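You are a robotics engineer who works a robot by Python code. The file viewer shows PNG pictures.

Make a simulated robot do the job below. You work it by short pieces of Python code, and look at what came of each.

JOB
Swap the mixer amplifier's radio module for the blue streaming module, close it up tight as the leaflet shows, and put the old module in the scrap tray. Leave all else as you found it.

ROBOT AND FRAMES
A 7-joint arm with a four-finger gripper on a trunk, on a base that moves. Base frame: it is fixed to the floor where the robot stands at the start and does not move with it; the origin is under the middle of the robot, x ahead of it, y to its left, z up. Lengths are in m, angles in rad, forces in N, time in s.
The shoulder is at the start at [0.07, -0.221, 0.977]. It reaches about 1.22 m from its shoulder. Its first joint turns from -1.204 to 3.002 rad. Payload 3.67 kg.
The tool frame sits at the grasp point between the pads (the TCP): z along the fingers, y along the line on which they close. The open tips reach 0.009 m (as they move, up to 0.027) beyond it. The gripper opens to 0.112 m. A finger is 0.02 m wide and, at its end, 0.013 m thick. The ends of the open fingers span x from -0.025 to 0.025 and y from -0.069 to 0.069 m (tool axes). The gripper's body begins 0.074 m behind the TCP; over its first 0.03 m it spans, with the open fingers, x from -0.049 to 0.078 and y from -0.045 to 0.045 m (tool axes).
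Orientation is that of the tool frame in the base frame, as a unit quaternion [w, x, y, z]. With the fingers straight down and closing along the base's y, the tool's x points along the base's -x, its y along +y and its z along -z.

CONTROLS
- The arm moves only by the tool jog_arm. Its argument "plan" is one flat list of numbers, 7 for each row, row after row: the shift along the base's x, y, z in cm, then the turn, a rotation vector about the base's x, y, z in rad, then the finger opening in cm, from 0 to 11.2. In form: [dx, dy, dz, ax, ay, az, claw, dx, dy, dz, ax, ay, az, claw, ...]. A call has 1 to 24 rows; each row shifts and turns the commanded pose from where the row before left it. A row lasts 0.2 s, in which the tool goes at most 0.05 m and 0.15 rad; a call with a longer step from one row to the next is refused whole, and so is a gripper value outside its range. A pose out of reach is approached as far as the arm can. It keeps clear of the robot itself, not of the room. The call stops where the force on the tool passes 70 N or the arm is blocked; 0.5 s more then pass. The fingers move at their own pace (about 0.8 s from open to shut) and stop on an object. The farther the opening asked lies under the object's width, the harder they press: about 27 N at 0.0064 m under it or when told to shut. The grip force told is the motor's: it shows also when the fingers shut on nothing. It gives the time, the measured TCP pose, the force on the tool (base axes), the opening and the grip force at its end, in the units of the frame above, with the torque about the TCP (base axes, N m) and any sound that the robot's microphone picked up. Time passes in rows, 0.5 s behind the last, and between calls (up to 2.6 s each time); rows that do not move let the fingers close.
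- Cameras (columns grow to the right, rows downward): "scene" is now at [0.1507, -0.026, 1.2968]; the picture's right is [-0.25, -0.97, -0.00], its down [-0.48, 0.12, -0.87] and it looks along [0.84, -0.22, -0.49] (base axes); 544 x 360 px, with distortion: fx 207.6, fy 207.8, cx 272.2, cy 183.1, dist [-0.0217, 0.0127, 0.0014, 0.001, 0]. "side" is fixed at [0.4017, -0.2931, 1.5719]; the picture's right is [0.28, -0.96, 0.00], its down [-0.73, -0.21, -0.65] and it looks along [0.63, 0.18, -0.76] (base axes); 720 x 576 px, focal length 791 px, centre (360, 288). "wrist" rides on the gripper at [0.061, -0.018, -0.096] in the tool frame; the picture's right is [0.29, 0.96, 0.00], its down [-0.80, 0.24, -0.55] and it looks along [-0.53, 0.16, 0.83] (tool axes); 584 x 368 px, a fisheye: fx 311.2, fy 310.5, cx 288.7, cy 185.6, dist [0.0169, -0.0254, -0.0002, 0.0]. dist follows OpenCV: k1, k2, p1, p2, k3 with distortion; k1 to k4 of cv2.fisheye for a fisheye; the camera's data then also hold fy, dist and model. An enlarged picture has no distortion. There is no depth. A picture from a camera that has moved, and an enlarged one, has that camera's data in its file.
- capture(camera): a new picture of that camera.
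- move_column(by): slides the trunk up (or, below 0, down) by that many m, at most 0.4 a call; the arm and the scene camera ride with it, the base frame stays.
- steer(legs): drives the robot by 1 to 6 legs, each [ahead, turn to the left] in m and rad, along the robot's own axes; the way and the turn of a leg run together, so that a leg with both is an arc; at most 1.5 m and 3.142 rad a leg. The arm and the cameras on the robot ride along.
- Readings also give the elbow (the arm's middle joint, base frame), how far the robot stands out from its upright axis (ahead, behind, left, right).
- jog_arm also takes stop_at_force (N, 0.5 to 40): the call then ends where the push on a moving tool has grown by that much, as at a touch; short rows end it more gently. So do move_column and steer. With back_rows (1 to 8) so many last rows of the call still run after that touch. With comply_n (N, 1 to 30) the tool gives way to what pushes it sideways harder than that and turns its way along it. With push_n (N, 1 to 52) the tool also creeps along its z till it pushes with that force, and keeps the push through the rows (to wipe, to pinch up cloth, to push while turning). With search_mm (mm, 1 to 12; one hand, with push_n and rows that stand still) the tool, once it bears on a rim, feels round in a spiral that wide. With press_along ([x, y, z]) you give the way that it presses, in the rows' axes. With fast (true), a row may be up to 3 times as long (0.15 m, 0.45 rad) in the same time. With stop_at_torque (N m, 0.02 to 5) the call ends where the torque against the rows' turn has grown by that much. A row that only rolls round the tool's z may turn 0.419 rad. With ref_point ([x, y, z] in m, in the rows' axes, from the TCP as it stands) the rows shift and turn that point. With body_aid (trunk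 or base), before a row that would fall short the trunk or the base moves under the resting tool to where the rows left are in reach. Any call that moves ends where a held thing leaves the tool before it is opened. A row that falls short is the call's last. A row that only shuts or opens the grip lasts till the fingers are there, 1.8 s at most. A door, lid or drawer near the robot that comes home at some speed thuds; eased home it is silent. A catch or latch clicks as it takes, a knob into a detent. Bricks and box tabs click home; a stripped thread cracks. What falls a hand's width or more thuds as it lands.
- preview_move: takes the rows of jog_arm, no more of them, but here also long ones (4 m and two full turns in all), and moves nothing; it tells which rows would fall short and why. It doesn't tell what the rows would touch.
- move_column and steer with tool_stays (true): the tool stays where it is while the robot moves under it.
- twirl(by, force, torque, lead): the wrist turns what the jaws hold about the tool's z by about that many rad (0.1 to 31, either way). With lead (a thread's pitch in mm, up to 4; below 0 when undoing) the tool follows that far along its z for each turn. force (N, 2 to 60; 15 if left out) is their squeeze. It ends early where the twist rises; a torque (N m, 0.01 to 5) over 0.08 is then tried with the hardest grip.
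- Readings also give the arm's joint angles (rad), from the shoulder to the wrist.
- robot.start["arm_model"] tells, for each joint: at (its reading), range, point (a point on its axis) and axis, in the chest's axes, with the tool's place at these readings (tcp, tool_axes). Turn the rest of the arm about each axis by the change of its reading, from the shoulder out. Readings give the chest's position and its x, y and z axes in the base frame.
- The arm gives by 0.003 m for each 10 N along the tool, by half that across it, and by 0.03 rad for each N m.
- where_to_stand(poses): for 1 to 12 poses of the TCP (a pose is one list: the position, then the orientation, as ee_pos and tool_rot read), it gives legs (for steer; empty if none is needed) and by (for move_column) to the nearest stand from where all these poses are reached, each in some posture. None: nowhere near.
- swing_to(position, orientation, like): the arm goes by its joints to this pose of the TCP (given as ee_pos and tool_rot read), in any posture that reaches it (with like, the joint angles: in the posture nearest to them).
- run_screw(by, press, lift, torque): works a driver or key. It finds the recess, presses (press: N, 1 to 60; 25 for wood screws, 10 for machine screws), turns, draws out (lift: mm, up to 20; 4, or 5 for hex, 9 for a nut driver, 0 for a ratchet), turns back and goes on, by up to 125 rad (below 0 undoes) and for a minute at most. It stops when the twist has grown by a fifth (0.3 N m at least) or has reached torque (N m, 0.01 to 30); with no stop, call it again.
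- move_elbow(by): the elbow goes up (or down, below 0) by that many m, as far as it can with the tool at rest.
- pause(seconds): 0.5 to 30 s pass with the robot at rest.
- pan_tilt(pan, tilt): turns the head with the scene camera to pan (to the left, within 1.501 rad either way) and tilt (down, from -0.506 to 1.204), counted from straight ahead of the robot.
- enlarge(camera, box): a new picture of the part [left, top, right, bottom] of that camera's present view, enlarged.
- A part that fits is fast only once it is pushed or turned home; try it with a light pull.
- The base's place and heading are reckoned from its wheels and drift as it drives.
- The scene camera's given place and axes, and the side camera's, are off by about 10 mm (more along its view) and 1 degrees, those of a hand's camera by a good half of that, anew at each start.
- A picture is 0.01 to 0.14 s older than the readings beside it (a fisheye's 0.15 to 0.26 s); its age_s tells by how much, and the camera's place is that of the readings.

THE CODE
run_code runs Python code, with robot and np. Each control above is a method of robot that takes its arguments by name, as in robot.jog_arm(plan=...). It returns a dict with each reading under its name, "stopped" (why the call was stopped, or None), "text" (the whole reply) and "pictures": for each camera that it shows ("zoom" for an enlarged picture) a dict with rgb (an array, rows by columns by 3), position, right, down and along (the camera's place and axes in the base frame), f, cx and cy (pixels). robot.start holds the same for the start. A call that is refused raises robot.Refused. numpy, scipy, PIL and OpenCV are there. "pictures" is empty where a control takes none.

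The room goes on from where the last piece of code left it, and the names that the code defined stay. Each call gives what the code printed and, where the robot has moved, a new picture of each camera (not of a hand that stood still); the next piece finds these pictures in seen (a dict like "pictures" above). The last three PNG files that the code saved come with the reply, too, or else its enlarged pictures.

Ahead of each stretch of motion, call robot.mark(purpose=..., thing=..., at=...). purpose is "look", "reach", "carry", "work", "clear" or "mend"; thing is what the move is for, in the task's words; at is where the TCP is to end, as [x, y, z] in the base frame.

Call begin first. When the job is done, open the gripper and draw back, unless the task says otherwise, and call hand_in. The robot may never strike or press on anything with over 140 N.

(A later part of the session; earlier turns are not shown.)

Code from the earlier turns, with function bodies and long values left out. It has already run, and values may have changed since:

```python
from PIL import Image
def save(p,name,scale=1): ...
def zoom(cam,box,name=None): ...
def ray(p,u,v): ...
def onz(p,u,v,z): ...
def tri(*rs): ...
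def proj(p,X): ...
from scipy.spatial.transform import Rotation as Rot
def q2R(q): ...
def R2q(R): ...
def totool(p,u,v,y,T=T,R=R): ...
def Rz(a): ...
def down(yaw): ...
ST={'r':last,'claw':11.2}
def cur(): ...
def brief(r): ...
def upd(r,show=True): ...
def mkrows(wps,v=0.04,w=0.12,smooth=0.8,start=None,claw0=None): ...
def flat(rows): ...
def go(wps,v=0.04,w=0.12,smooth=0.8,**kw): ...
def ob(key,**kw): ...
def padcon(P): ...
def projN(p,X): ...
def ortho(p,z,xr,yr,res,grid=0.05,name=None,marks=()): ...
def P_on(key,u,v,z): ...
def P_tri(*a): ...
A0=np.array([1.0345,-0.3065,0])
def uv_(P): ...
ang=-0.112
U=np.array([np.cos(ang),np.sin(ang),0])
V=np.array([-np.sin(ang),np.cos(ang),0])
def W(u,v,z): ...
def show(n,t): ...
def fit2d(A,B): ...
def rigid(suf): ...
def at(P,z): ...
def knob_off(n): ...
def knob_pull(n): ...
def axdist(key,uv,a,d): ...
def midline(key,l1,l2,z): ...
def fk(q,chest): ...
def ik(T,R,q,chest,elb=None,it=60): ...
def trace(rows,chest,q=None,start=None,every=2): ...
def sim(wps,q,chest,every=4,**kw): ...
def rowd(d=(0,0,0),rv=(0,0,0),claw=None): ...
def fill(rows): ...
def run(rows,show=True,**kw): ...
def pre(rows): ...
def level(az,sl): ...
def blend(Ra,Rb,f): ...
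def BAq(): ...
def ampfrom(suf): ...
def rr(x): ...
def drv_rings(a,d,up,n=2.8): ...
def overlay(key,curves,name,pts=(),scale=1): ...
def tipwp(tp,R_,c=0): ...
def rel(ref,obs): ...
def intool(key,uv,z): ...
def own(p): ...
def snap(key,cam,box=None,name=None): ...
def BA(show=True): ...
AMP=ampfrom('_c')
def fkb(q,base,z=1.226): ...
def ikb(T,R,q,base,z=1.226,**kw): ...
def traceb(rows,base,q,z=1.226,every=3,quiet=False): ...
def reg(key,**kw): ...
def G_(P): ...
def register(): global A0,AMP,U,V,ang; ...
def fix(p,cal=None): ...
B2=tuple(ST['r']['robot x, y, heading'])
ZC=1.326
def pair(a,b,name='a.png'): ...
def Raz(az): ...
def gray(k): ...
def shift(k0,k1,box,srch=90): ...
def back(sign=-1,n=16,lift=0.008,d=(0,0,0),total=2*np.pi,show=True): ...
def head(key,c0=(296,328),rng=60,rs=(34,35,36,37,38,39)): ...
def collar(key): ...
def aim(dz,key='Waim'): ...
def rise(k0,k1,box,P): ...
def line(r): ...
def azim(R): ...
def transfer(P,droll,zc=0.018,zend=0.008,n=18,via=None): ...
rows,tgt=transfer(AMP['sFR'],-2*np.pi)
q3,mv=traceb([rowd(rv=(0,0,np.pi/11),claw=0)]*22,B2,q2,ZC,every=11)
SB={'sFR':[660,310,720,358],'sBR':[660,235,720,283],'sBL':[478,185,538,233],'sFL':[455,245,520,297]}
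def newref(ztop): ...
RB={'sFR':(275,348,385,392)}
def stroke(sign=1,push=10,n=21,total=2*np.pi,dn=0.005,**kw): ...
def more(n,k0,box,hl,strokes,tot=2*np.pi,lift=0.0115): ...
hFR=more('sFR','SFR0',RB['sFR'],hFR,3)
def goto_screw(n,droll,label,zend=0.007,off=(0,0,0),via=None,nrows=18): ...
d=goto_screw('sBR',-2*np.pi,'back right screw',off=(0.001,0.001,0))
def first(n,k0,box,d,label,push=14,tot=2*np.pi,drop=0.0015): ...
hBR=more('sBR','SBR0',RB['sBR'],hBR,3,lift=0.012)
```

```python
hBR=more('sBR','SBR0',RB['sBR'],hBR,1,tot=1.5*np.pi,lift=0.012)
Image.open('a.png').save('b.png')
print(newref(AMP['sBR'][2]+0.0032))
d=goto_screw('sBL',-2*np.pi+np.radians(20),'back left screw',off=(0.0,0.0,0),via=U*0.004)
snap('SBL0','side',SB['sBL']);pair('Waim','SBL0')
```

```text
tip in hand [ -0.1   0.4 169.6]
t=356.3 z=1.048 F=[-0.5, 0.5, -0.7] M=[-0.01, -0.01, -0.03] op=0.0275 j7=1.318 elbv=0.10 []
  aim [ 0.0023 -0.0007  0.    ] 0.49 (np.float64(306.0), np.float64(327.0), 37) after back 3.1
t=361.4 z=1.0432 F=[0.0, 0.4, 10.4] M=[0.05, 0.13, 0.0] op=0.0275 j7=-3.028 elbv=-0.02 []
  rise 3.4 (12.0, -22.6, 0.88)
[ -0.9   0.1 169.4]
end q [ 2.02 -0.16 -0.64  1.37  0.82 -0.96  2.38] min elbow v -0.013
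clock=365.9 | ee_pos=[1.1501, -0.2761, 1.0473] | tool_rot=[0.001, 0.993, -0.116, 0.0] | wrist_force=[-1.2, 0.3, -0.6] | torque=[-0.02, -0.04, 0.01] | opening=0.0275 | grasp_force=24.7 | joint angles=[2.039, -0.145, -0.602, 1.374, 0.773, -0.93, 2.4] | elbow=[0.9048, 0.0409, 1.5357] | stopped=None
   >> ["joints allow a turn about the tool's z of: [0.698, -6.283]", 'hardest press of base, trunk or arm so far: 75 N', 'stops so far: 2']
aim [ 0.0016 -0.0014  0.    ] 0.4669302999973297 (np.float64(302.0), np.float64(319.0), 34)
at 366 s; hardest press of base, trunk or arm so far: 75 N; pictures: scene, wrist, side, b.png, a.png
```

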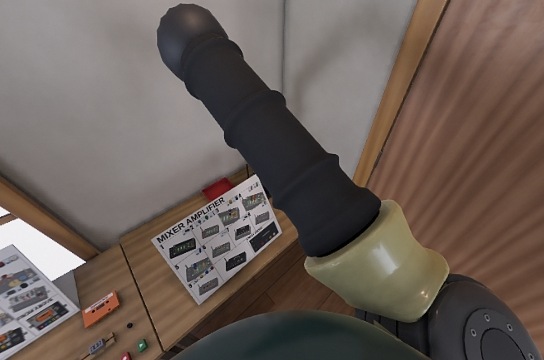

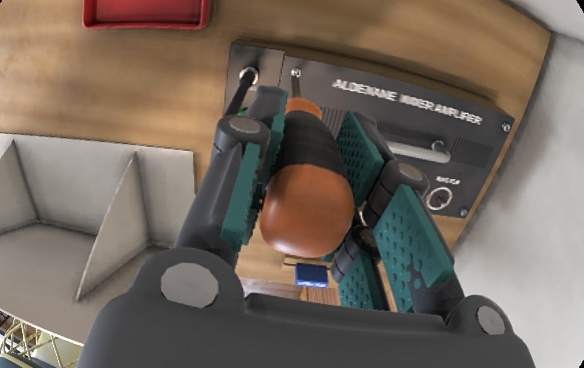

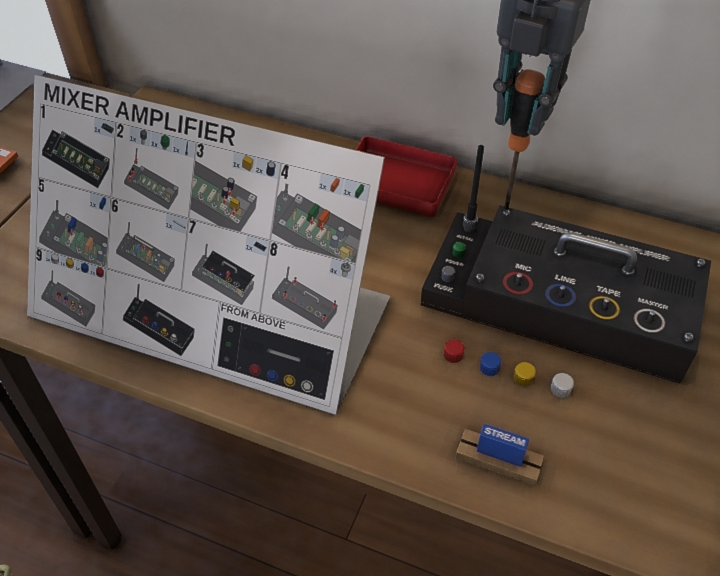

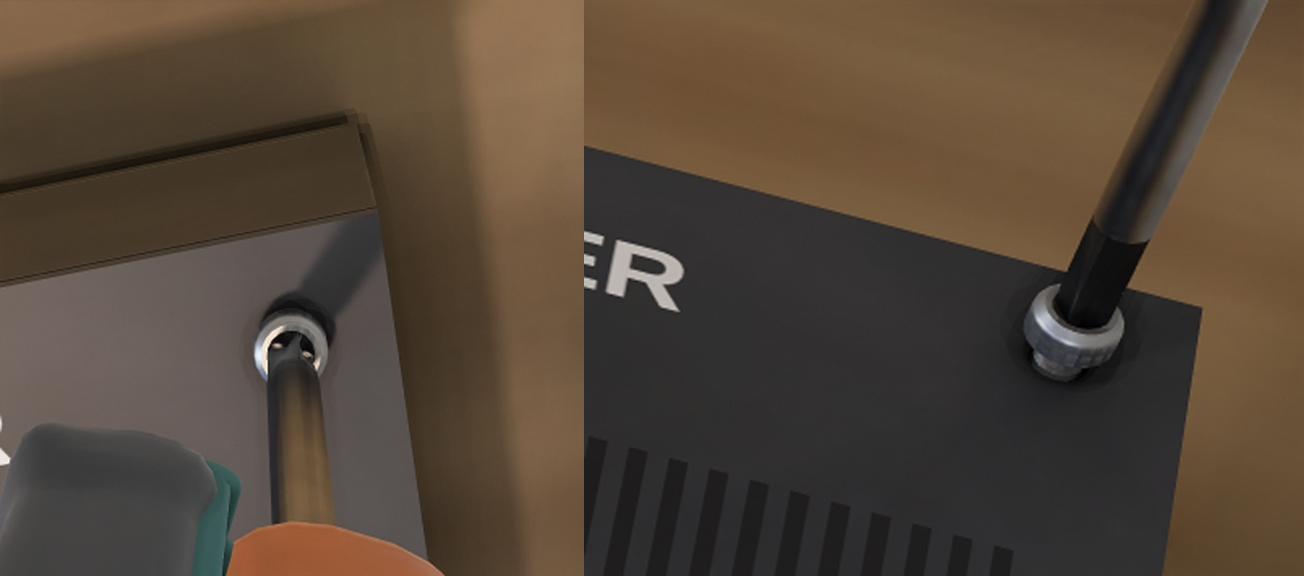

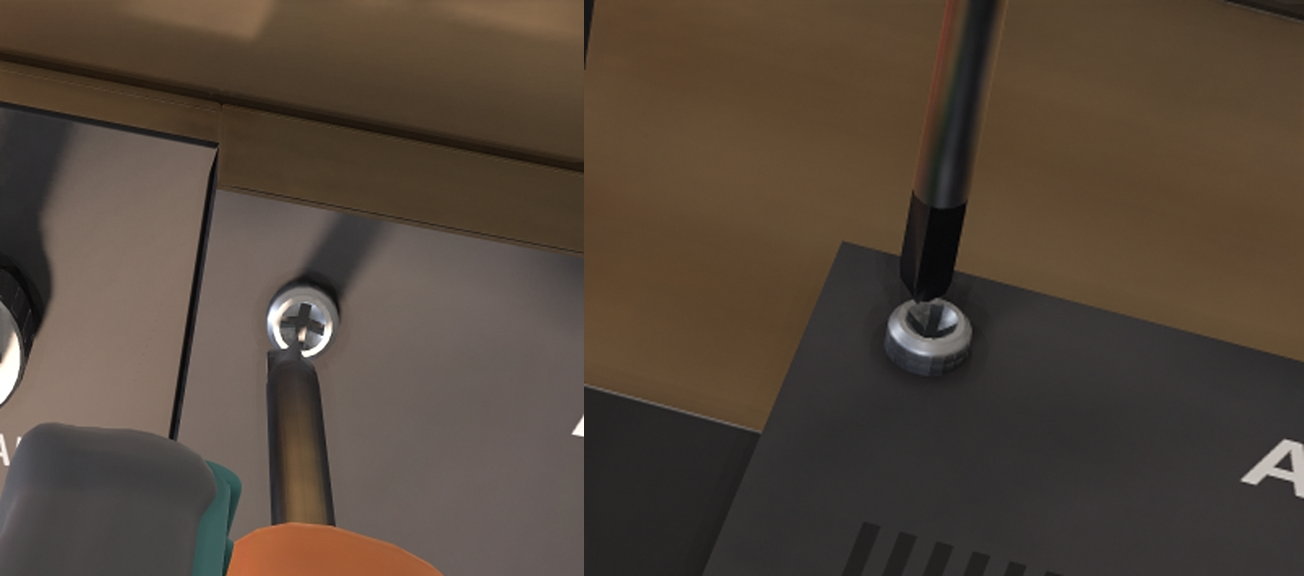

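```python
RB['sBL']=(296,338,394,378)
hBL=first('sBL','SBL0',RB['sBL'],d,'back left screw: undo',push=12,drop=0.0)
assert hBL>0.3
hBL=more('sBL','SBL0',RB['sBL'],hBL,4,lift=0.012)
for n,k,b in [('sBR','SBR0',RB['sBR']),('sFR','SFR0',RB['sFR']),('sFL','S21',(232,374,322,412))]:
    snap('Sy'+n,'side',SB[n]);print(n,rise(k,'Sy'+n,b,AMP[n]))
pair('SysBR','SysFR','b.png')
```

```text
aim [ 0.0016 -0.0005  0.    ] 0.4614697992801666 (np.float64(296.0), np.float64(323.0), 34)
t=373.3 z=1.0392 F=[-0.3, 1.3, 9.1] M=[0.22, -0.04, 0.0] op=0.0275 j7=-2.852 elbv=0.01 []
  rise 0.66 (1.6, -4.4, 0.95)
  tip in hand [ -1.5   0.9 169.2]
t=377.4 z=1.0462 F=[0.6, 0.4, -0.2] M=[0.0, 0.02, -0.01] op=0.0275 j7=2.395 elbv=0.34 []
  aim [-0.     -0.0002  0.    ] 0.47 (np.float64(296.0), np.float64(342.0), 34) after back 0.81
t=383.2 z=1.0402 F=[-0.3, 1.6, 7.5] M=[0.17, 0.1, -0.02] op=0.0275 j7=-2.848 elbv=0.01 []
  rise 1.43 (2.6, -9.6, 0.95)
  tip in hand [ -0.9   0.7 168.6]
t=387.3 z=1.0481 F=[-0.5, 0.5, 0.1] M=[-0.01, 0.03, 0.02] op=0.0275 j7=2.388 elbv=0.35 []
  aim [-0.0007  0.0006  0.    ] 0.47 (np.float64(290.0), np.float64(344.0), 34) after back 1.58
t=393.2 z=1.0409 F=[-0.6, 0.7, 9.6] M=[0.11, 0.02, -0.03] op=0.0275 j7=-2.848 elbv=0.01 []
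  rise 2.18 (3.6, -14.6, 0.93)
  tip in hand [ -1.1   0.9 168.8]
t=397.2 z=1.049 F=[0.8, 0.6, -0.4] M=[-0.01, -0.05, 0.01] op=0.0275 j7=2.384 elbv=0.35 []
  aim [-0.0011  0.0003  0.    ] 0.47 (np.float64(291.0), np.float64(348.0), 34) after back 2.36
t=403.1 z=1.0422 F=[-1.8, -0.2, 10.5] M=[0.04, 0.24, 0.01] op=0.0275 j7=-2.857 elbv=0.01 []
  rise 3.04 (4.6, -20.4, 0.89)
  tip in hand [  0.2   0.9 168.9]
t=407.1 z=1.0485 F=[-0.4, 0.5, -1.9] M=[-0.01, -0.03, 0.02] op=0.0275 j7=2.389 elbv=0.35 []
  aim [-0.0017  0.      0.    ] 0.46 (np.float64(297.0), np.float64(346.0), 34) after back 3.22
t=413.4 z=1.0416 F=[-0.1, 0.5, 9.5] M=[0.01, 0.13, 0.02] op=0.0275 j7=-2.847 elbv=0.01 []
  rise 3.49 (4.4, -23.4, 0.9)
sBR (np.float64(3.099512426429169), (14.4, -20.6, 0.93))
sFR (np.float64(3.4671082171088097), (13.6, -22.4, 0.93))
sFL (np.float64(1.898746319179045), (1.6, -11.6, 0.92))
at 413 s; hardest press of base, trunk or arm so far: 75 N; pictures: scene, wrist, side, a.png, b.png
```

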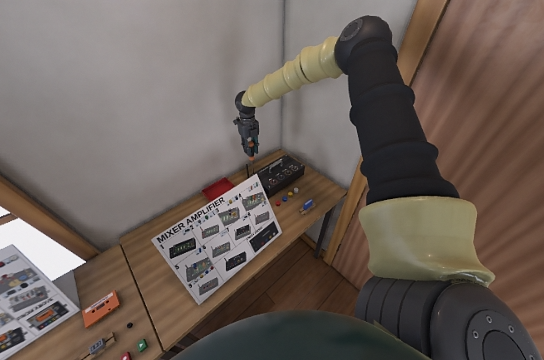

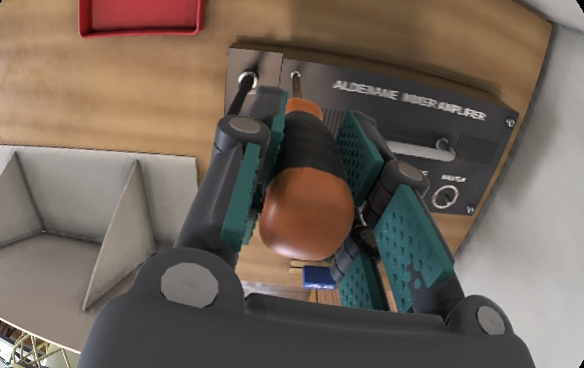

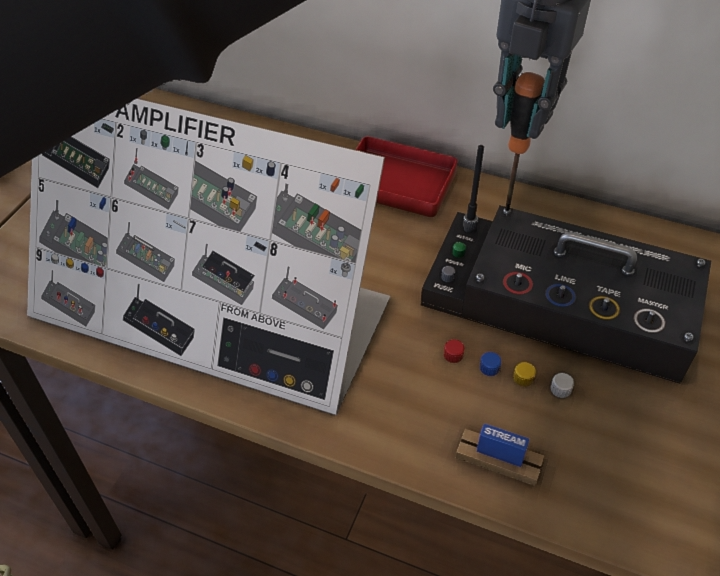

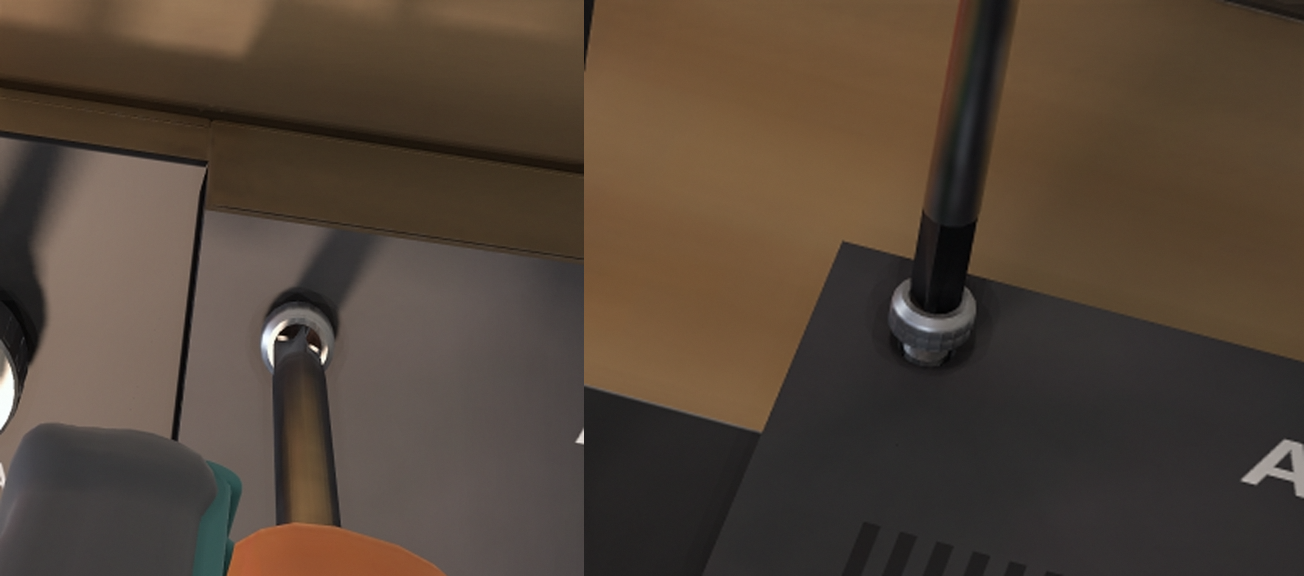

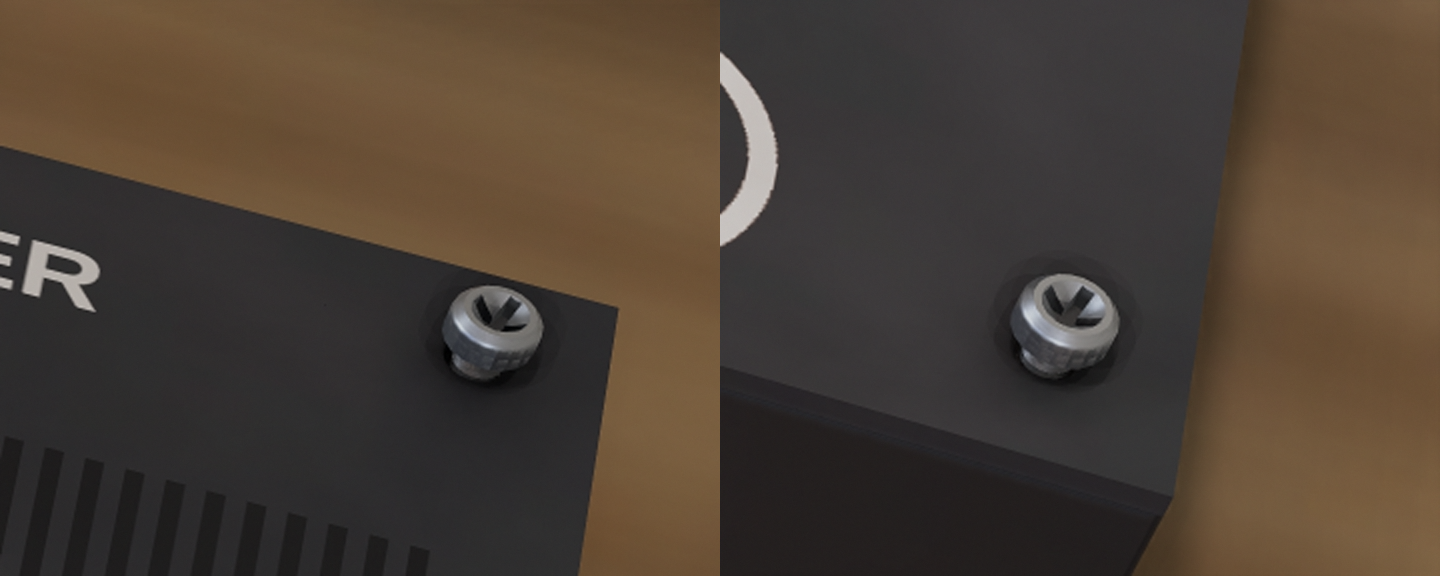

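```python
print(newref(AMP['sBL'][2]+0.0035))
d=goto_screw('sFL',-2*np.pi,'front left screw',off=(0.001,0.001,0.0022),zend=0.006)
snap('SFL1','side',SB['sFL']);pair('Waim','SFL1','b.png')
assert np.linalg.norm(d)<0.005
RB['sFL']=(232,374,322,412)
hFL=first('sFL','S21',RB['sFL'],d,'front left screw: undo',push=10,drop=0.0)
hFL=more('sFL','S21',RB['sFL'],hFL,1,lift=0.012)
```

```text
[  0.7   0.3 168.4]
end q [ 2.13 -0.21 -0.65  1.72  0.95 -0.83  2.13] min elbow v 0.016
clock=417.6 | ee_pos=[1.0275, -0.2633, 1.0495] | tool_rot=[0.0, 0.993, -0.117, -0.001] | wrist_force=[0.6, 0.0, -1.6] | torque=[-0.01, 0.0, 0.01] | opening=0.0275 | grasp_force=25.2 | joint angles=[2.14, -0.206, -0.649, 1.723, 0.946, -0.829, 2.121] | elbow=[0.8859, 0.0789, 1.5854] | stopped=None
   >> ["joints allow a turn about the tool's z of: [1.047, -6.283]", 'hardest press of base, trunk or arm so far: 75 N', 'stops so far: 2']
aim [ 0.0016 -0.0007  0.    ] 0.46137553453445435 (np.float64(299.0), np.float64(310.0), 35)
  aim [ 0.0007 -0.0002  0.    ] 0.44960877299308777 (np.float64(295.0), np.float64(320.0), 35)
t=424.1 z=1.0422 F=[0.3, -0.5, 9.6] M=[0.07, 0.13, 0.02] op=0.0275 j7=-2.705 elbv=-0.04 []
  rise 1.9 (5.8, -11.6, 0.89)
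  tip in hand [ -0.4   1.  168.8]
t=428.3 z=1.049 F=[0.0, -0.6, -0.5] M=[0.01, -0.06, -0.04] op=0.0275 j7=2.119 elbv=0.37 []
  aim [0.0003 0.0008 0.    ] 0.45 (np.float64(291.0), np.float64(331.0), 34) after back 2.06
t=434.1 z=1.0408 F=[0.6, 0.7, 8.5] M=[0.18, -0.06, 0.01] op=0.0275 j7=-2.712 elbv=-0.04 []
  rise 1.83 (6.0, -11.2, 0.88)
at 434 s; hardest press of base, trunk or arm so far: 75 N; pictures: scene, wrist, side, b.png, a.png
```

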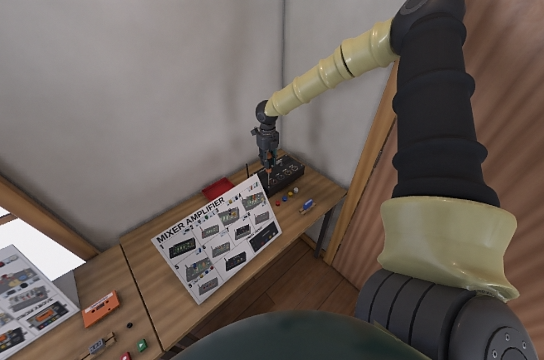

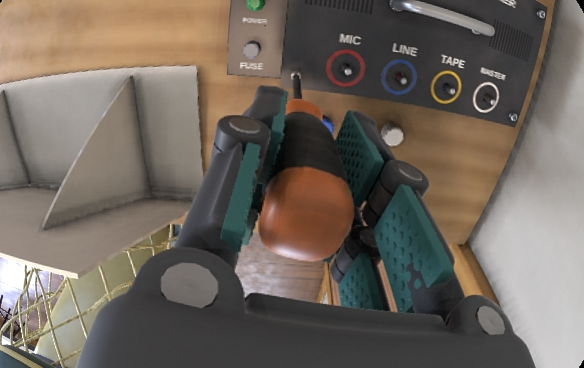

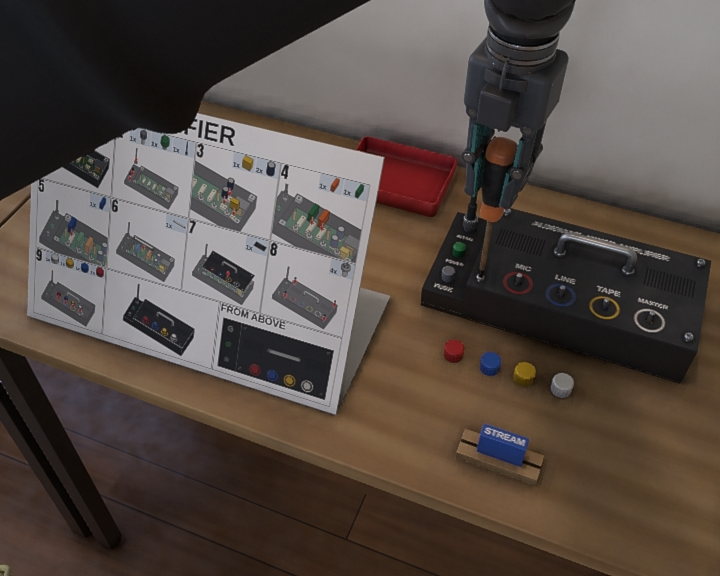

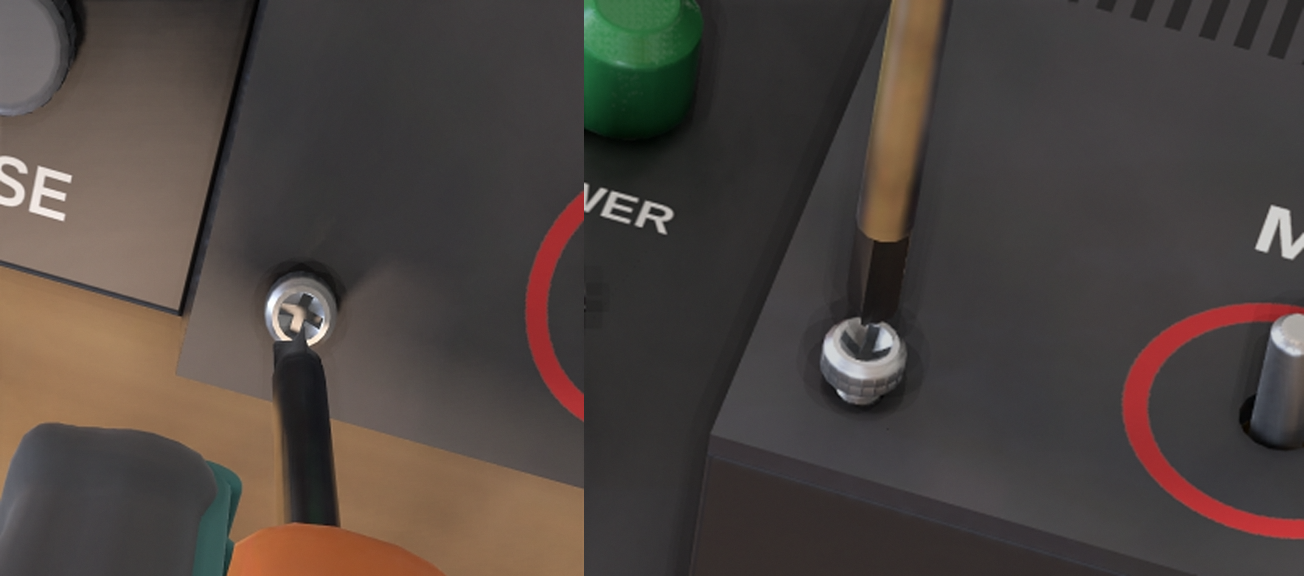

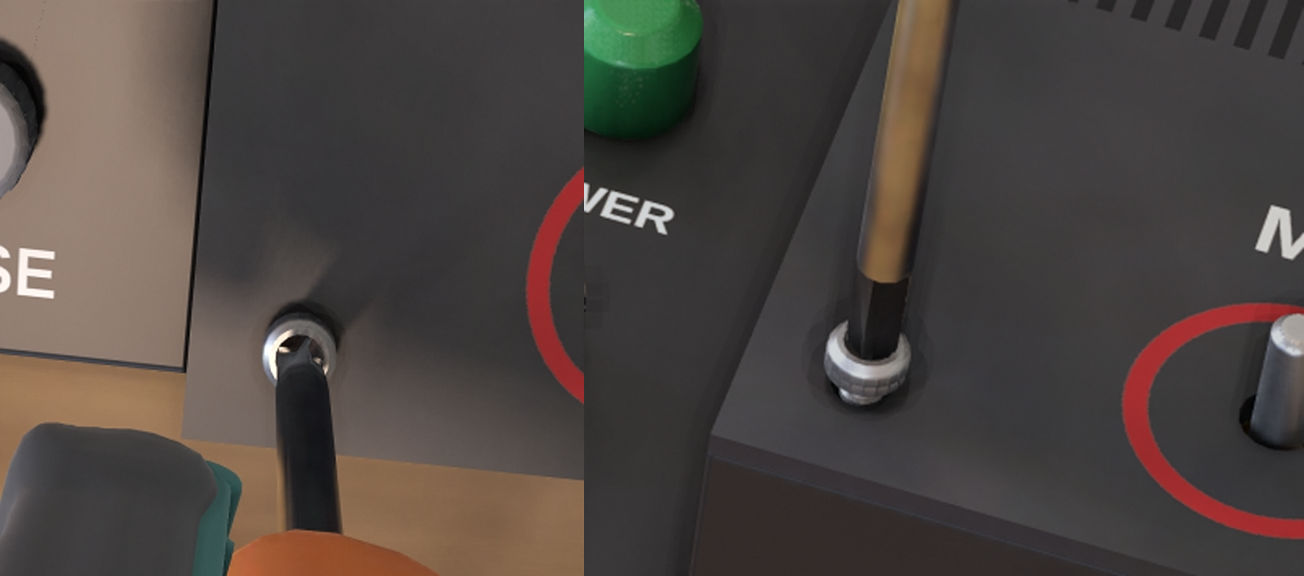

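```python
ZT=0.7995
def Raxis(axis,a): return Rot.from_rotvec(np.array(axis)*a).as_matrix()
RV=down(ang)                      # tool x = -U
TIP=np.array([0,0.0008,0.1715])
tilt=np.radians(40);RT=Raxis(V,-tilt)@RV;print(uv_(A0+RT[:,2]))
tpt=W(-0.035,-0.165,ZT)
T,R=cur();q=np.array(ST['r']['joint angles']);t0=T+R@TIP
def rollto(R,a): return Rz(a)@R
droll=-((azim(R)-azim(RV))%360)*np.pi/180;print(droll)
wps=[tipwp(t0+[0,0,0.03],rollto(R,droll*0.08))]
for f,tp_ in [(0.35,W(-0.02,-0.02,0.91)),(0.7,W(-0.04,-0.12,0.90)),(0.9,W(-0.045,-0.16,0.86))]:
    wps.append(tipwp(tp_,Raxis(V,-tilt*f**2)@rollto(R,droll*f)))
wps.append(tipwp(tpt+[0,0,0.012],RT))
rows=mkrows(wps,v=0.04,w=0.145,smooth=0.6);print(len(rows));pre(rows);q2,mv=traceb(rows,B2,q,ZC,every=6);print(mv);assert mv>-0.13
robot.mark(purpose='carry',thing='screwdriver: lay it on the bench',at=list(W(-0.195,-0.165,0.828)))
run(rows)
r=run([rowd([0,0,-0.003])]*7,stop_at_force=2.5)
snap('S40','side',[560,330,720,500],'a.png');0
```

```text
[ 0.6428 -0.     -0.766 ]
-3.0217492654667453
23
every row is in reach
1 [ 2.28  0.76  0.35  1.71 -1.04 -0.9  -2.65] elb uvz [-0.37 -0.03  1.55] wr [0.01 0.05 1.27] [] 0.0
7 [ 2.45  0.77  0.13  1.76 -0.95 -0.78 -1.95] elb uvz [-0.42 -0.04  1.6 ] wr [-0.04 -0.01  1.3 ] [] 0.0
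13 [ 2.6   0.82 -0.14  1.82 -0.83 -0.5  -1.36] elb uvz [-0.48 -0.05  1.61] wr [-0.13 -0.09  1.28] [] 0.0
19 [ 2.68  0.93 -0.37  1.86 -0.61 -0.15 -0.94] elb uvz [-0.53 -0.09  1.58] wr [-0.23 -0.15  1.21] [] 0.0
23 [ 2.7   1.18 -0.38  1.84 -0.5   0.03 -0.83] elb uvz [-0.6  -0.14  1.48] wr [-0.29 -0.17  1.11] [] 0.0
-0.14115695917117685
Traceback (most recent call last):
  File "code95", line 14, in <module>
    rows=mkrows(wps,v=0.04,w=0.145,smooth=0.6);print(len(rows));pre(rows);q2,mv=traceb(rows,B2,q,ZC,every=6);print(mv);assert mv>-0.13
                                                                                                                              ^^^^^^^^
AssertionError
at 434 s; hardest press of base, trunk or arm so far: 75 N; pictures: scene, wrist, side
```

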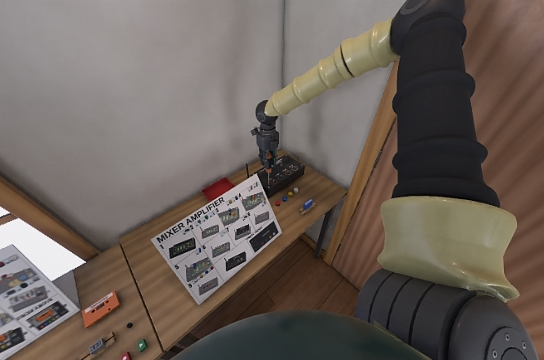

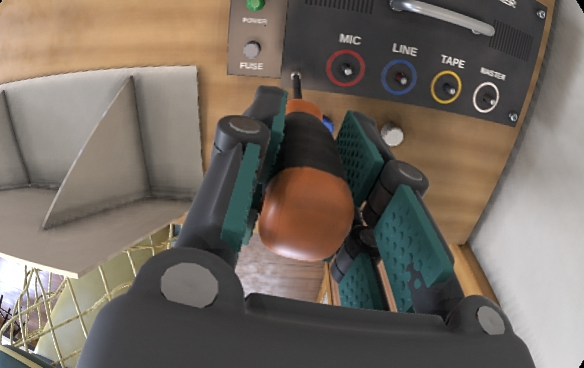

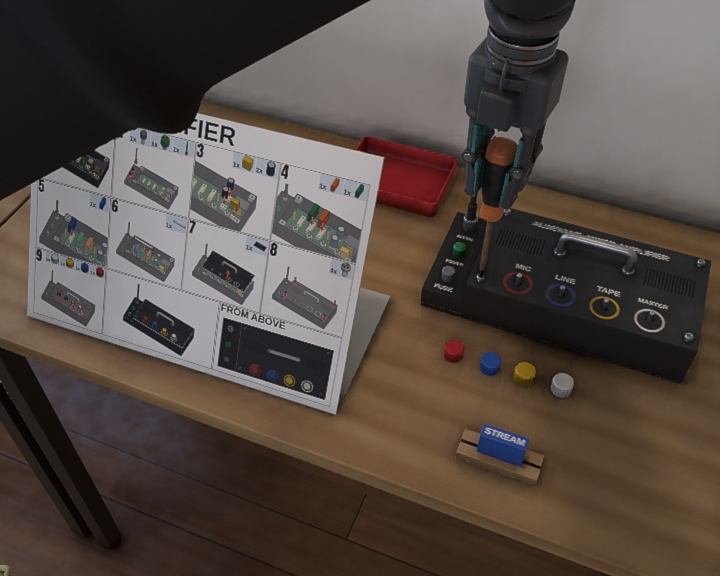

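```python
def laydown_rows(tpt,dirv,tilt,Rv,L=0.161,zp=0.010,zend=0.0185,n=12,start=None):
    """tip fixed on the bench; grip point goes round it while the hand turns upright"""
    side=np.cross([0,0,1],dirv);e0=np.pi/2-tilt;e1=np.arcsin(zend/L);P=[];Rs=[]
    for f in np.linspace(0,1,n+1):
        e=e0+(e1-e0)*f;Rf=Raxis(side,-tilt*(1-min(1,f*1.15)))@Rv
        P.append(tpt-dirv*L*np.cos(e)+[0,0,L*np.sin(e)]-Rf[:,2]*zp);Rs.append(Rf)
    return [rowd(P[i+1]-P[i],Rot.from_matrix(Rs[i+1]@Rs[i].T).as_rotvec()) for i in range(n)],P
for tl in (40,30):
    tilt=np.radians(tl);RT=Raxis(V,-tilt)@RV
    rows0=[rowd([0,0,0.012]),rowd([0,0,0.012],(0,0,droll*0.04))]+[rowd([0,0,0.002],(0,0,droll*0.96/8))]*8
    T1=T+[0,0,0.04];R1=rollto(R,droll)
    wps=[tipwp(W(-0.03,-0.10,0.90),Raxis(V,-tilt*0.3)@RV),tipwp(W(-0.045,-0.16,0.865),Raxis(V,-tilt*0.75)@RV),tipwp(tpt+[0,0,0.012],RT)]
    rows1=mkrows(wps,v=0.04,w=0.145,smooth=0.6,start=(T1,R1))
    rl,P=laydown_rows(tpt,U,tilt,RV)
    q2,mv=traceb(fill(rows0+rows1+[rowd([0,0,-0.012])]+rl),B2,q,ZC,every=4);print(tl,len(rows1),mv)
```

```text
1 [ 2.28  0.77  0.36  1.71 -1.05 -0.91 -2.72] elb uvz [-0.38 -0.04  1.55] wr [0.01 0.05 1.27] [] 0.0
5 [ 2.37  0.61  0.16  1.72 -0.81 -0.78 -1.65] elb uvz [-0.35  0.02  1.61] wr [0.   0.05 1.29] [] 0.0
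9 [ 2.39  0.35 -0.08  1.72 -0.34 -0.65 -0.54] elb uvz [-0.31  0.12  1.66] wr [0.01 0.05 1.3 ] [] 0.0
13 [ 2.45  0.45 -0.22  1.76 -0.26 -0.51 -0.4 ] elb uvz [-0.35  0.08  1.66] wr [-0.06 -0.03  1.29] [] 0.0
17 [ 2.62  0.84 -0.35  1.84 -0.38 -0.18 -0.64] elb uvz [-0.49 -0.06  1.6 ] wr [-0.21 -0.15  1.22] [] 0.0
21 [ 2.66  1.2  -0.36  1.83 -0.53  0.04 -0.81] elb uvz [-0.59 -0.14  1.47] wr [-0.29 -0.17  1.1 ] [] 0.0
25 [ 2.45  0.99 -0.32  1.8  -0.43 -0.07 -0.72] elb uvz [-0.5  -0.11  1.52] wr [-0.26 -0.17  1.1 ] [] 0.0
29 [ 2.26  0.82 -0.29  1.72 -0.37 -0.23 -0.63] elb uvz [-0.4  -0.07  1.52] wr [-0.22 -0.17  1.08] [] 0.0
33 [ 2.11  0.75 -0.26  1.64 -0.35 -0.34 -0.59] elb uvz [-0.35 -0.05  1.49] wr [-0.19 -0.17  1.05] [] 0.0
40 10 -0.14382468805233892
1 [ 2.28  0.77  0.36  1.71 -1.05 -0.91 -2.72] elb uvz [-0.38 -0.04  1.55] wr [0.01 0.05 1.27] [] 0.0
5 [ 2.37  0.61  0.16  1.72 -0.81 -0.78 -1.65] elb uvz [-0.35  0.02  1.61] wr [0.   0.05 1.29] [] 0.0
9 [ 2.39  0.35 -0.08  1.72 -0.34 -0.65 -0.54] elb uvz [-0.31  0.12  1.66] wr [0.01 0.05 1.3 ] [] 0.0
13 [ 2.43  0.43 -0.21  1.74 -0.25 -0.55 -0.39] elb uvz [-0.34  0.09  1.66] wr [-0.05 -0.03  1.29] [] 0.0
17 [ 2.54  0.74 -0.31  1.77 -0.34 -0.31 -0.58] elb uvz [-0.45 -0.03  1.62] wr [-0.17 -0.14  1.24] [] 0.0
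21 [ 2.5   0.99 -0.28  1.78 -0.43 -0.08 -0.71] elb uvz [-0.51 -0.11  1.53] wr [-0.23 -0.17  1.14] [] 0.0
25 [ 2.41  0.88 -0.31  1.77 -0.4  -0.17 -0.66] elb uvz [-0.45 -0.08  1.54] wr [-0.23 -0.17  1.12] [] 0.0
29 [ 2.26  0.79 -0.3   1.71 -0.37 -0.28 -0.61] elb uvz [-0.39 -0.06  1.53] wr [-0.21 -0.17  1.09] [] 0.0
33 [ 2.11  0.75 -0.26  1.64 -0.36 -0.34 -0.58] elb uvz [-0.35 -0.05  1.49] wr [-0.19 -0.17  1.05] [] 0.0
30 10 -0.10820668930820626
at 434 s; hardest press of base, trunk or arm so far: 75 N; pictures: none, as the robot has not moved
```

```python
tilt=np.radians(30);RT=Raxis(V,-tilt)@RV
wps=[tipwp(t0+[0,0,0.03],rollto(R,droll*0.1))]
for f,ft,tp_ in [(0.5,0,W(-0.01,0.02,0.91)),(0.85,0.3,W(-0.035,-0.10,0.90)),(1.0,0.75,W(-0.045,-0.16,0.86))]:
    wps.append(tipwp(tp_,Raxis(V,-tilt*ft)@rollto(R,droll*f)))
wps.append(tipwp(tpt+[0,0,0.014],RT))
rows=mkrows(wps,v=0.04,w=0.148,smooth=0.6);print(len(rows));pre(rows);q2,mv=traceb(rows,B2,q,ZC,quiet=True);print(mv);assert mv>-0.125
robot.mark(purpose='carry',thing='screwdriver: lay it on the bench',at=list(W(-0.195,-0.165,0.828)))
run(rows)
r=run([rowd([0,0,-0.003])]*7,stop_at_force=2.5);print(uv_(r['elbow']))
snap('S40','side',[560,330,720,500],'a.png');0
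```

```text
24
every row is in reach
-0.10432948286850266
clock=440.2 | ee_pos=[0.8818, -0.4584, 0.9629] | tool_rot=[0.26, 0.056, 0.964, -0.015] | wrist_force=[0.2, 0.5, -1.0] | torque=[0.02, 0.0, -0.03] | opening=0.0275 | grasp_force=24.8 | joint angles=[2.534, 0.96, -0.302, 1.815, -0.372, -0.07, -0.744] | elbow=[0.5033, -0.3549, 1.5463] | stopped=None
   >> ["joints allow a turn about the tool's z of: [5.236, -3.142]", 'hardest press of base, trunk or arm so far: 75 N', 'stops so far: 2']
clock=441.9 | ee_pos=[0.8794, -0.4625, 0.9463] | tool_rot=[0.264, 0.056, 0.963, -0.01] | wrist_force=[-0.3, 1.0, 2.4] | torque=[0.17, -0.2, 0.09] | opening=0.0275 | grasp_force=25.2 | joint angles=[2.506, 1.002, -0.278, 1.791, -0.386, -0.072, -0.761] | elbow=[0.4976, -0.3641, 1.5261] | stopped=stopped in row 6: the force on the tool changed by as much as was asked; the commanded pose now lies on the row's line, as far along as the tool got
   >> ["joints allow a turn about the tool's z of: [5.236, -3.142]", 'hardest press of base, trunk or arm so far: 75 N', 'stops so far: 2', "stopped in row 6: the force on the tool changed by as much as was asked; the commanded pose now lies on the row's line, as far along as the tool got"]
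[-0.5114 -0.1102  1.5261]
at 442 s; hardest press of base, trunk or arm so far: 75 N; pictures: scene, wrist, side, a.png
```

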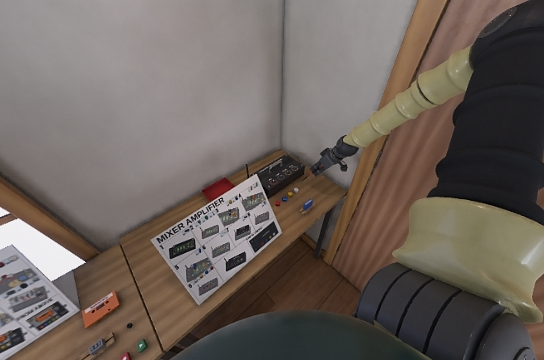

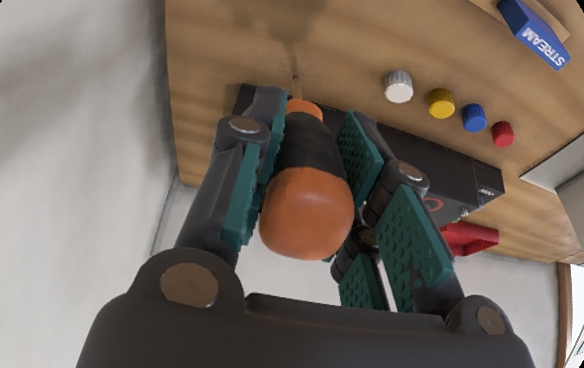

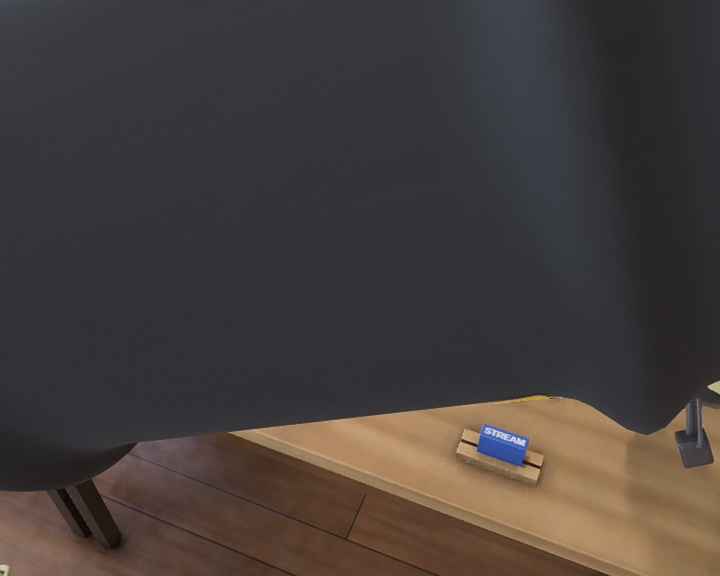

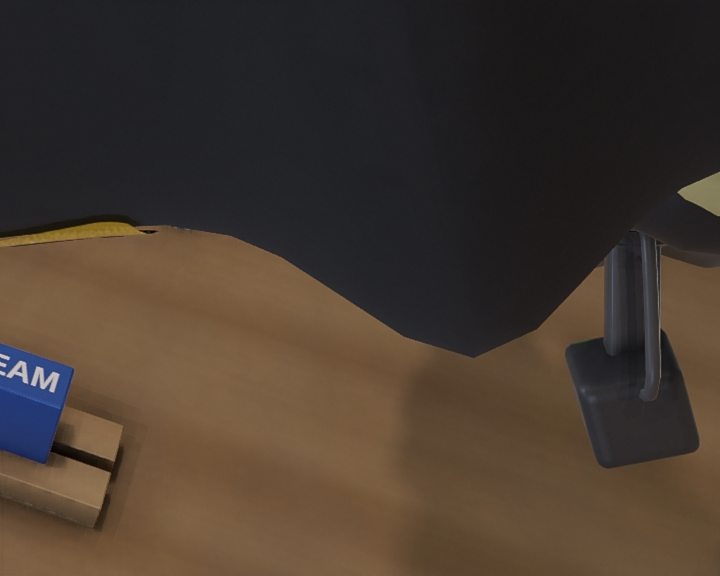

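```python
rl,P=laydown_rows(tpt,U,tilt,RV)
r=run(rl[:7],stop_at_force=18)
snap('W41','wrist',[200,40,420,300],'a.png');snap('C41','scene',[290,140,360,215],'b.png');print(uv_(cur()[0]),uv_(P[7]))
```

```text
clock=445.6 | ee_pos=[0.823, -0.4546, 0.8865] | tool_rot=[0.094, 0.06, 0.994, 0.001] | wrist_force=[-0.6, -0.2, 2.8] | torque=[0.0, -0.31, -0.02] | opening=0.0285 | grasp_force=27.0 | joint angles=[2.3, 0.817, -0.305, 1.738, -0.335, -0.241, -0.668] | elbow=[0.6019, -0.3334, 1.5339] | stopped=None
   >> ["joints allow a turn about the tool's z of: [4.887, -2.967]", 'hardest press of base, trunk or arm so far: 75 N', 'stops so far: 2']
[-0.1775 -0.1609  0.8865] [-0.1777 -0.165   0.887 ]
at 446 s; hardest press of base, trunk or arm so far: 75 N; pictures: scene, wrist, side, a.png, b.png
```

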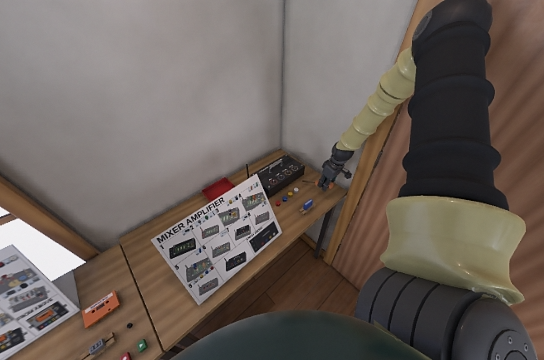

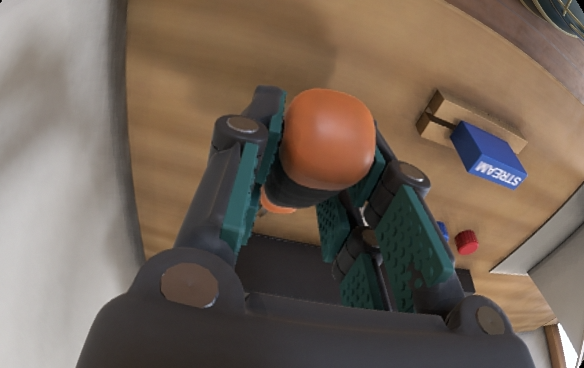

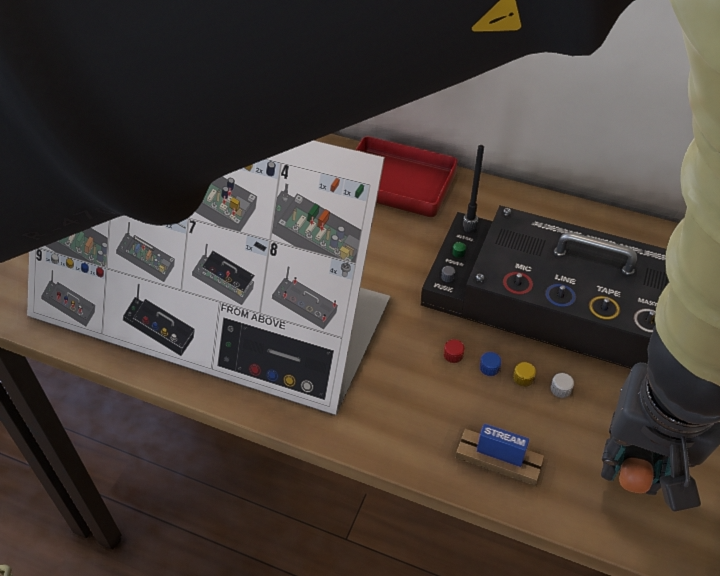

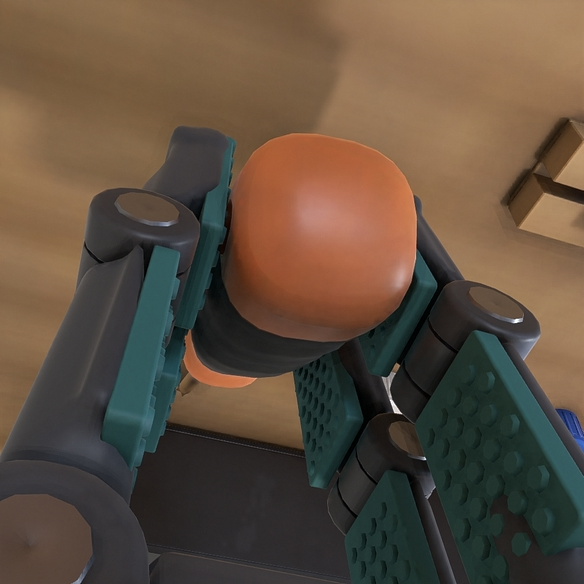

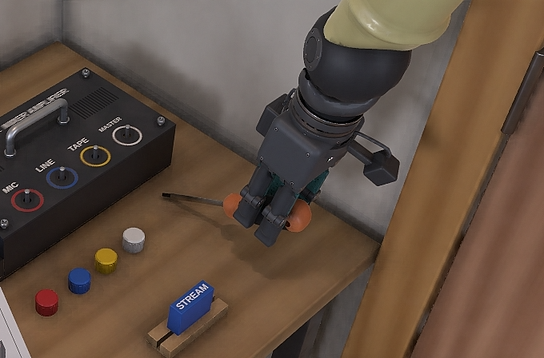

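```python
r=run(rl[7:11]+[rowd(np.array(rl[11][:3])/100/3)]*3+[rowd([0,0,-0.002])],stop_at_force=5)
snap('W42','wrist',[200,40,420,300],'a.png');snap('C42','scene',[290,150,360,225],'b.png');snap('S42','side',[580,400,720,540],'c.png');print(uv_(cur()[0]))
```

```text
clock=449.2 | ee_pos=[0.8078, -0.453, 0.8282] | tool_rot=[0.009, 0.059, 0.998, 0.005] | wrist_force=[-0.1, -0.9, 0.0] | torque=[-0.01, -0.18, -0.08] | opening=0.0285 | grasp_force=27.0 | joint angles=[2.114, 0.75, -0.26, 1.649, -0.316, -0.326, -0.625] | elbow=[0.6629, -0.3236, 1.4928] | stopped=stopped in row 8: the force on the tool changed by as much as was asked; the commanded pose now lies on the row's line, as far along as the tool got
   >> ["joints allow a turn about the tool's z of: [4.712, -2.967]", 'hardest press of base, trunk or arm so far: 75 N', 'stops so far: 2', "stopped in row 8: the force on the tool changed by as much as was asked; the commanded pose now lies on the row's line, as far along as the tool got"]
[-0.1928 -0.1612  0.8282]
at 449 s; hardest press of base, trunk or arm so far: 75 N; pictures: scene, wrist, side, a.png, b.png, c.png
```

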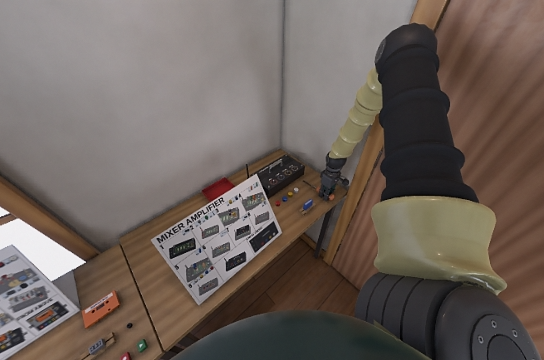

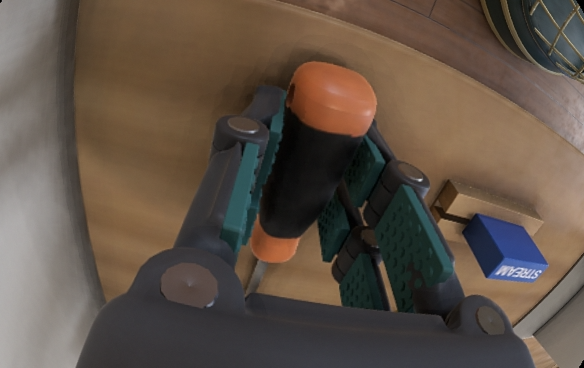

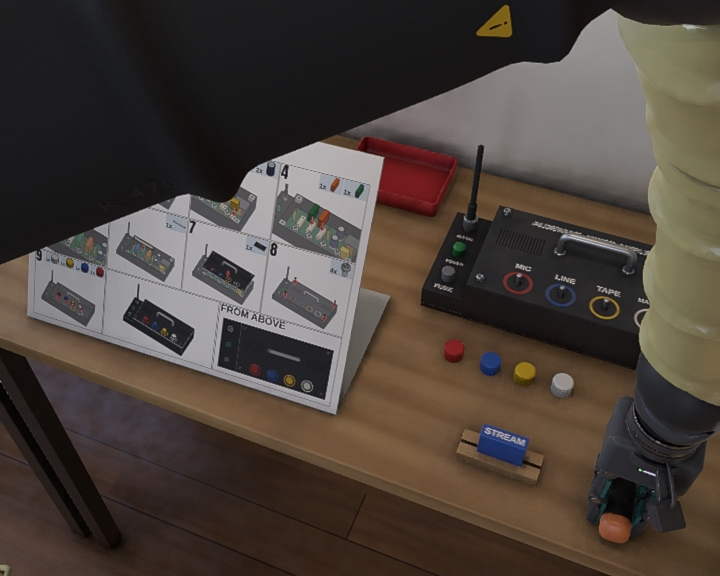

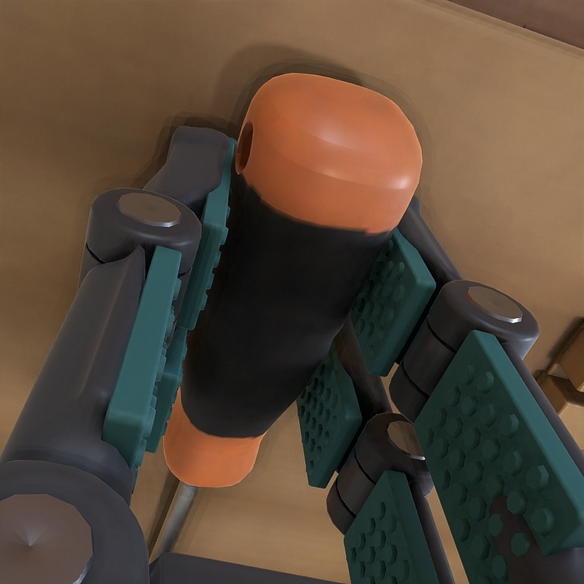

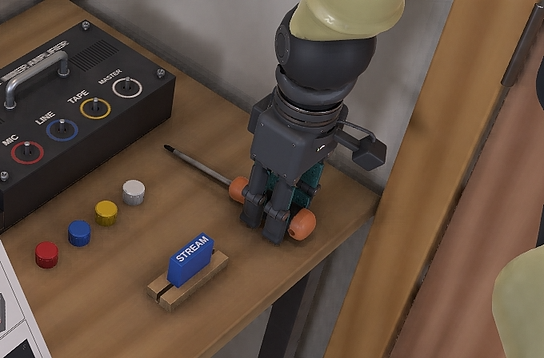

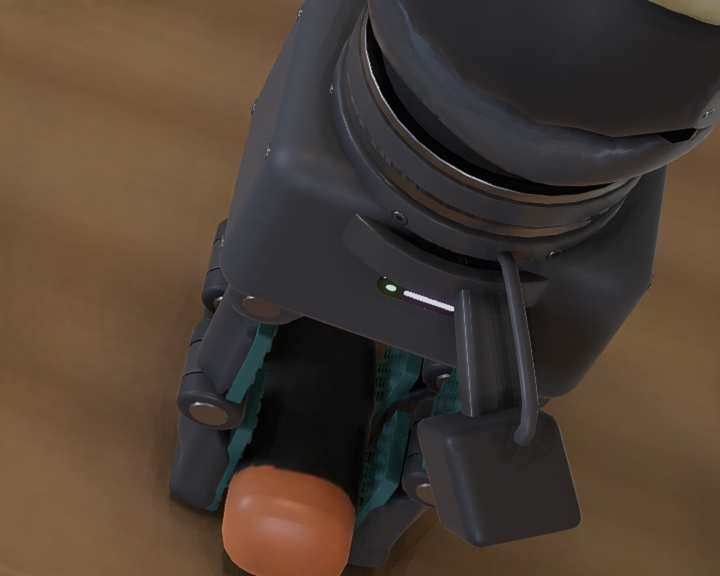

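```python
p,R=cur();q=np.array(ST['r']['joint angles']);RK=down(-np.pi/2+ang+0.005)
HC=AMP['sFL']+U*0.080-V*0.1228
robot.mark(purpose='clear',thing='screwdriver',at=list(p+[0,0,0.05]))
run([rowd(claw=4.6),rowd([0,0,0.01]),rowd([0,0,0.025]),rowd([0,0,0.02])])
snap('W43','wrist',[200,40,420,300],'a.png');snap('C43','scene',[290,150,360,225],'b.png');0
```

```text
clock=451.4 | ee_pos=[0.8049, -0.4558, 0.8812] | tool_rot=[0.003, 0.061, 0.998, 0.006] | wrist_force=[1.2, -0.3, -1.2] | torque=[0.01, 0.0, -0.01] | opening=0.0457 | grasp_force=0.1 | joint angles=[2.229, 0.719, -0.328, 1.693, -0.316, -0.384, -0.62] | elbow=[0.6511, -0.3134, 1.5367] | stopped=None
   >> ["joints allow a turn about the tool's z of: [4.712, -2.967]", 'hardest press of base, trunk or arm so far: 75 N', 'stops so far: 2']
at 451 s; hardest press of base, trunk or arm so far: 75 N; pictures: scene, wrist, side, a.png, b.png
```

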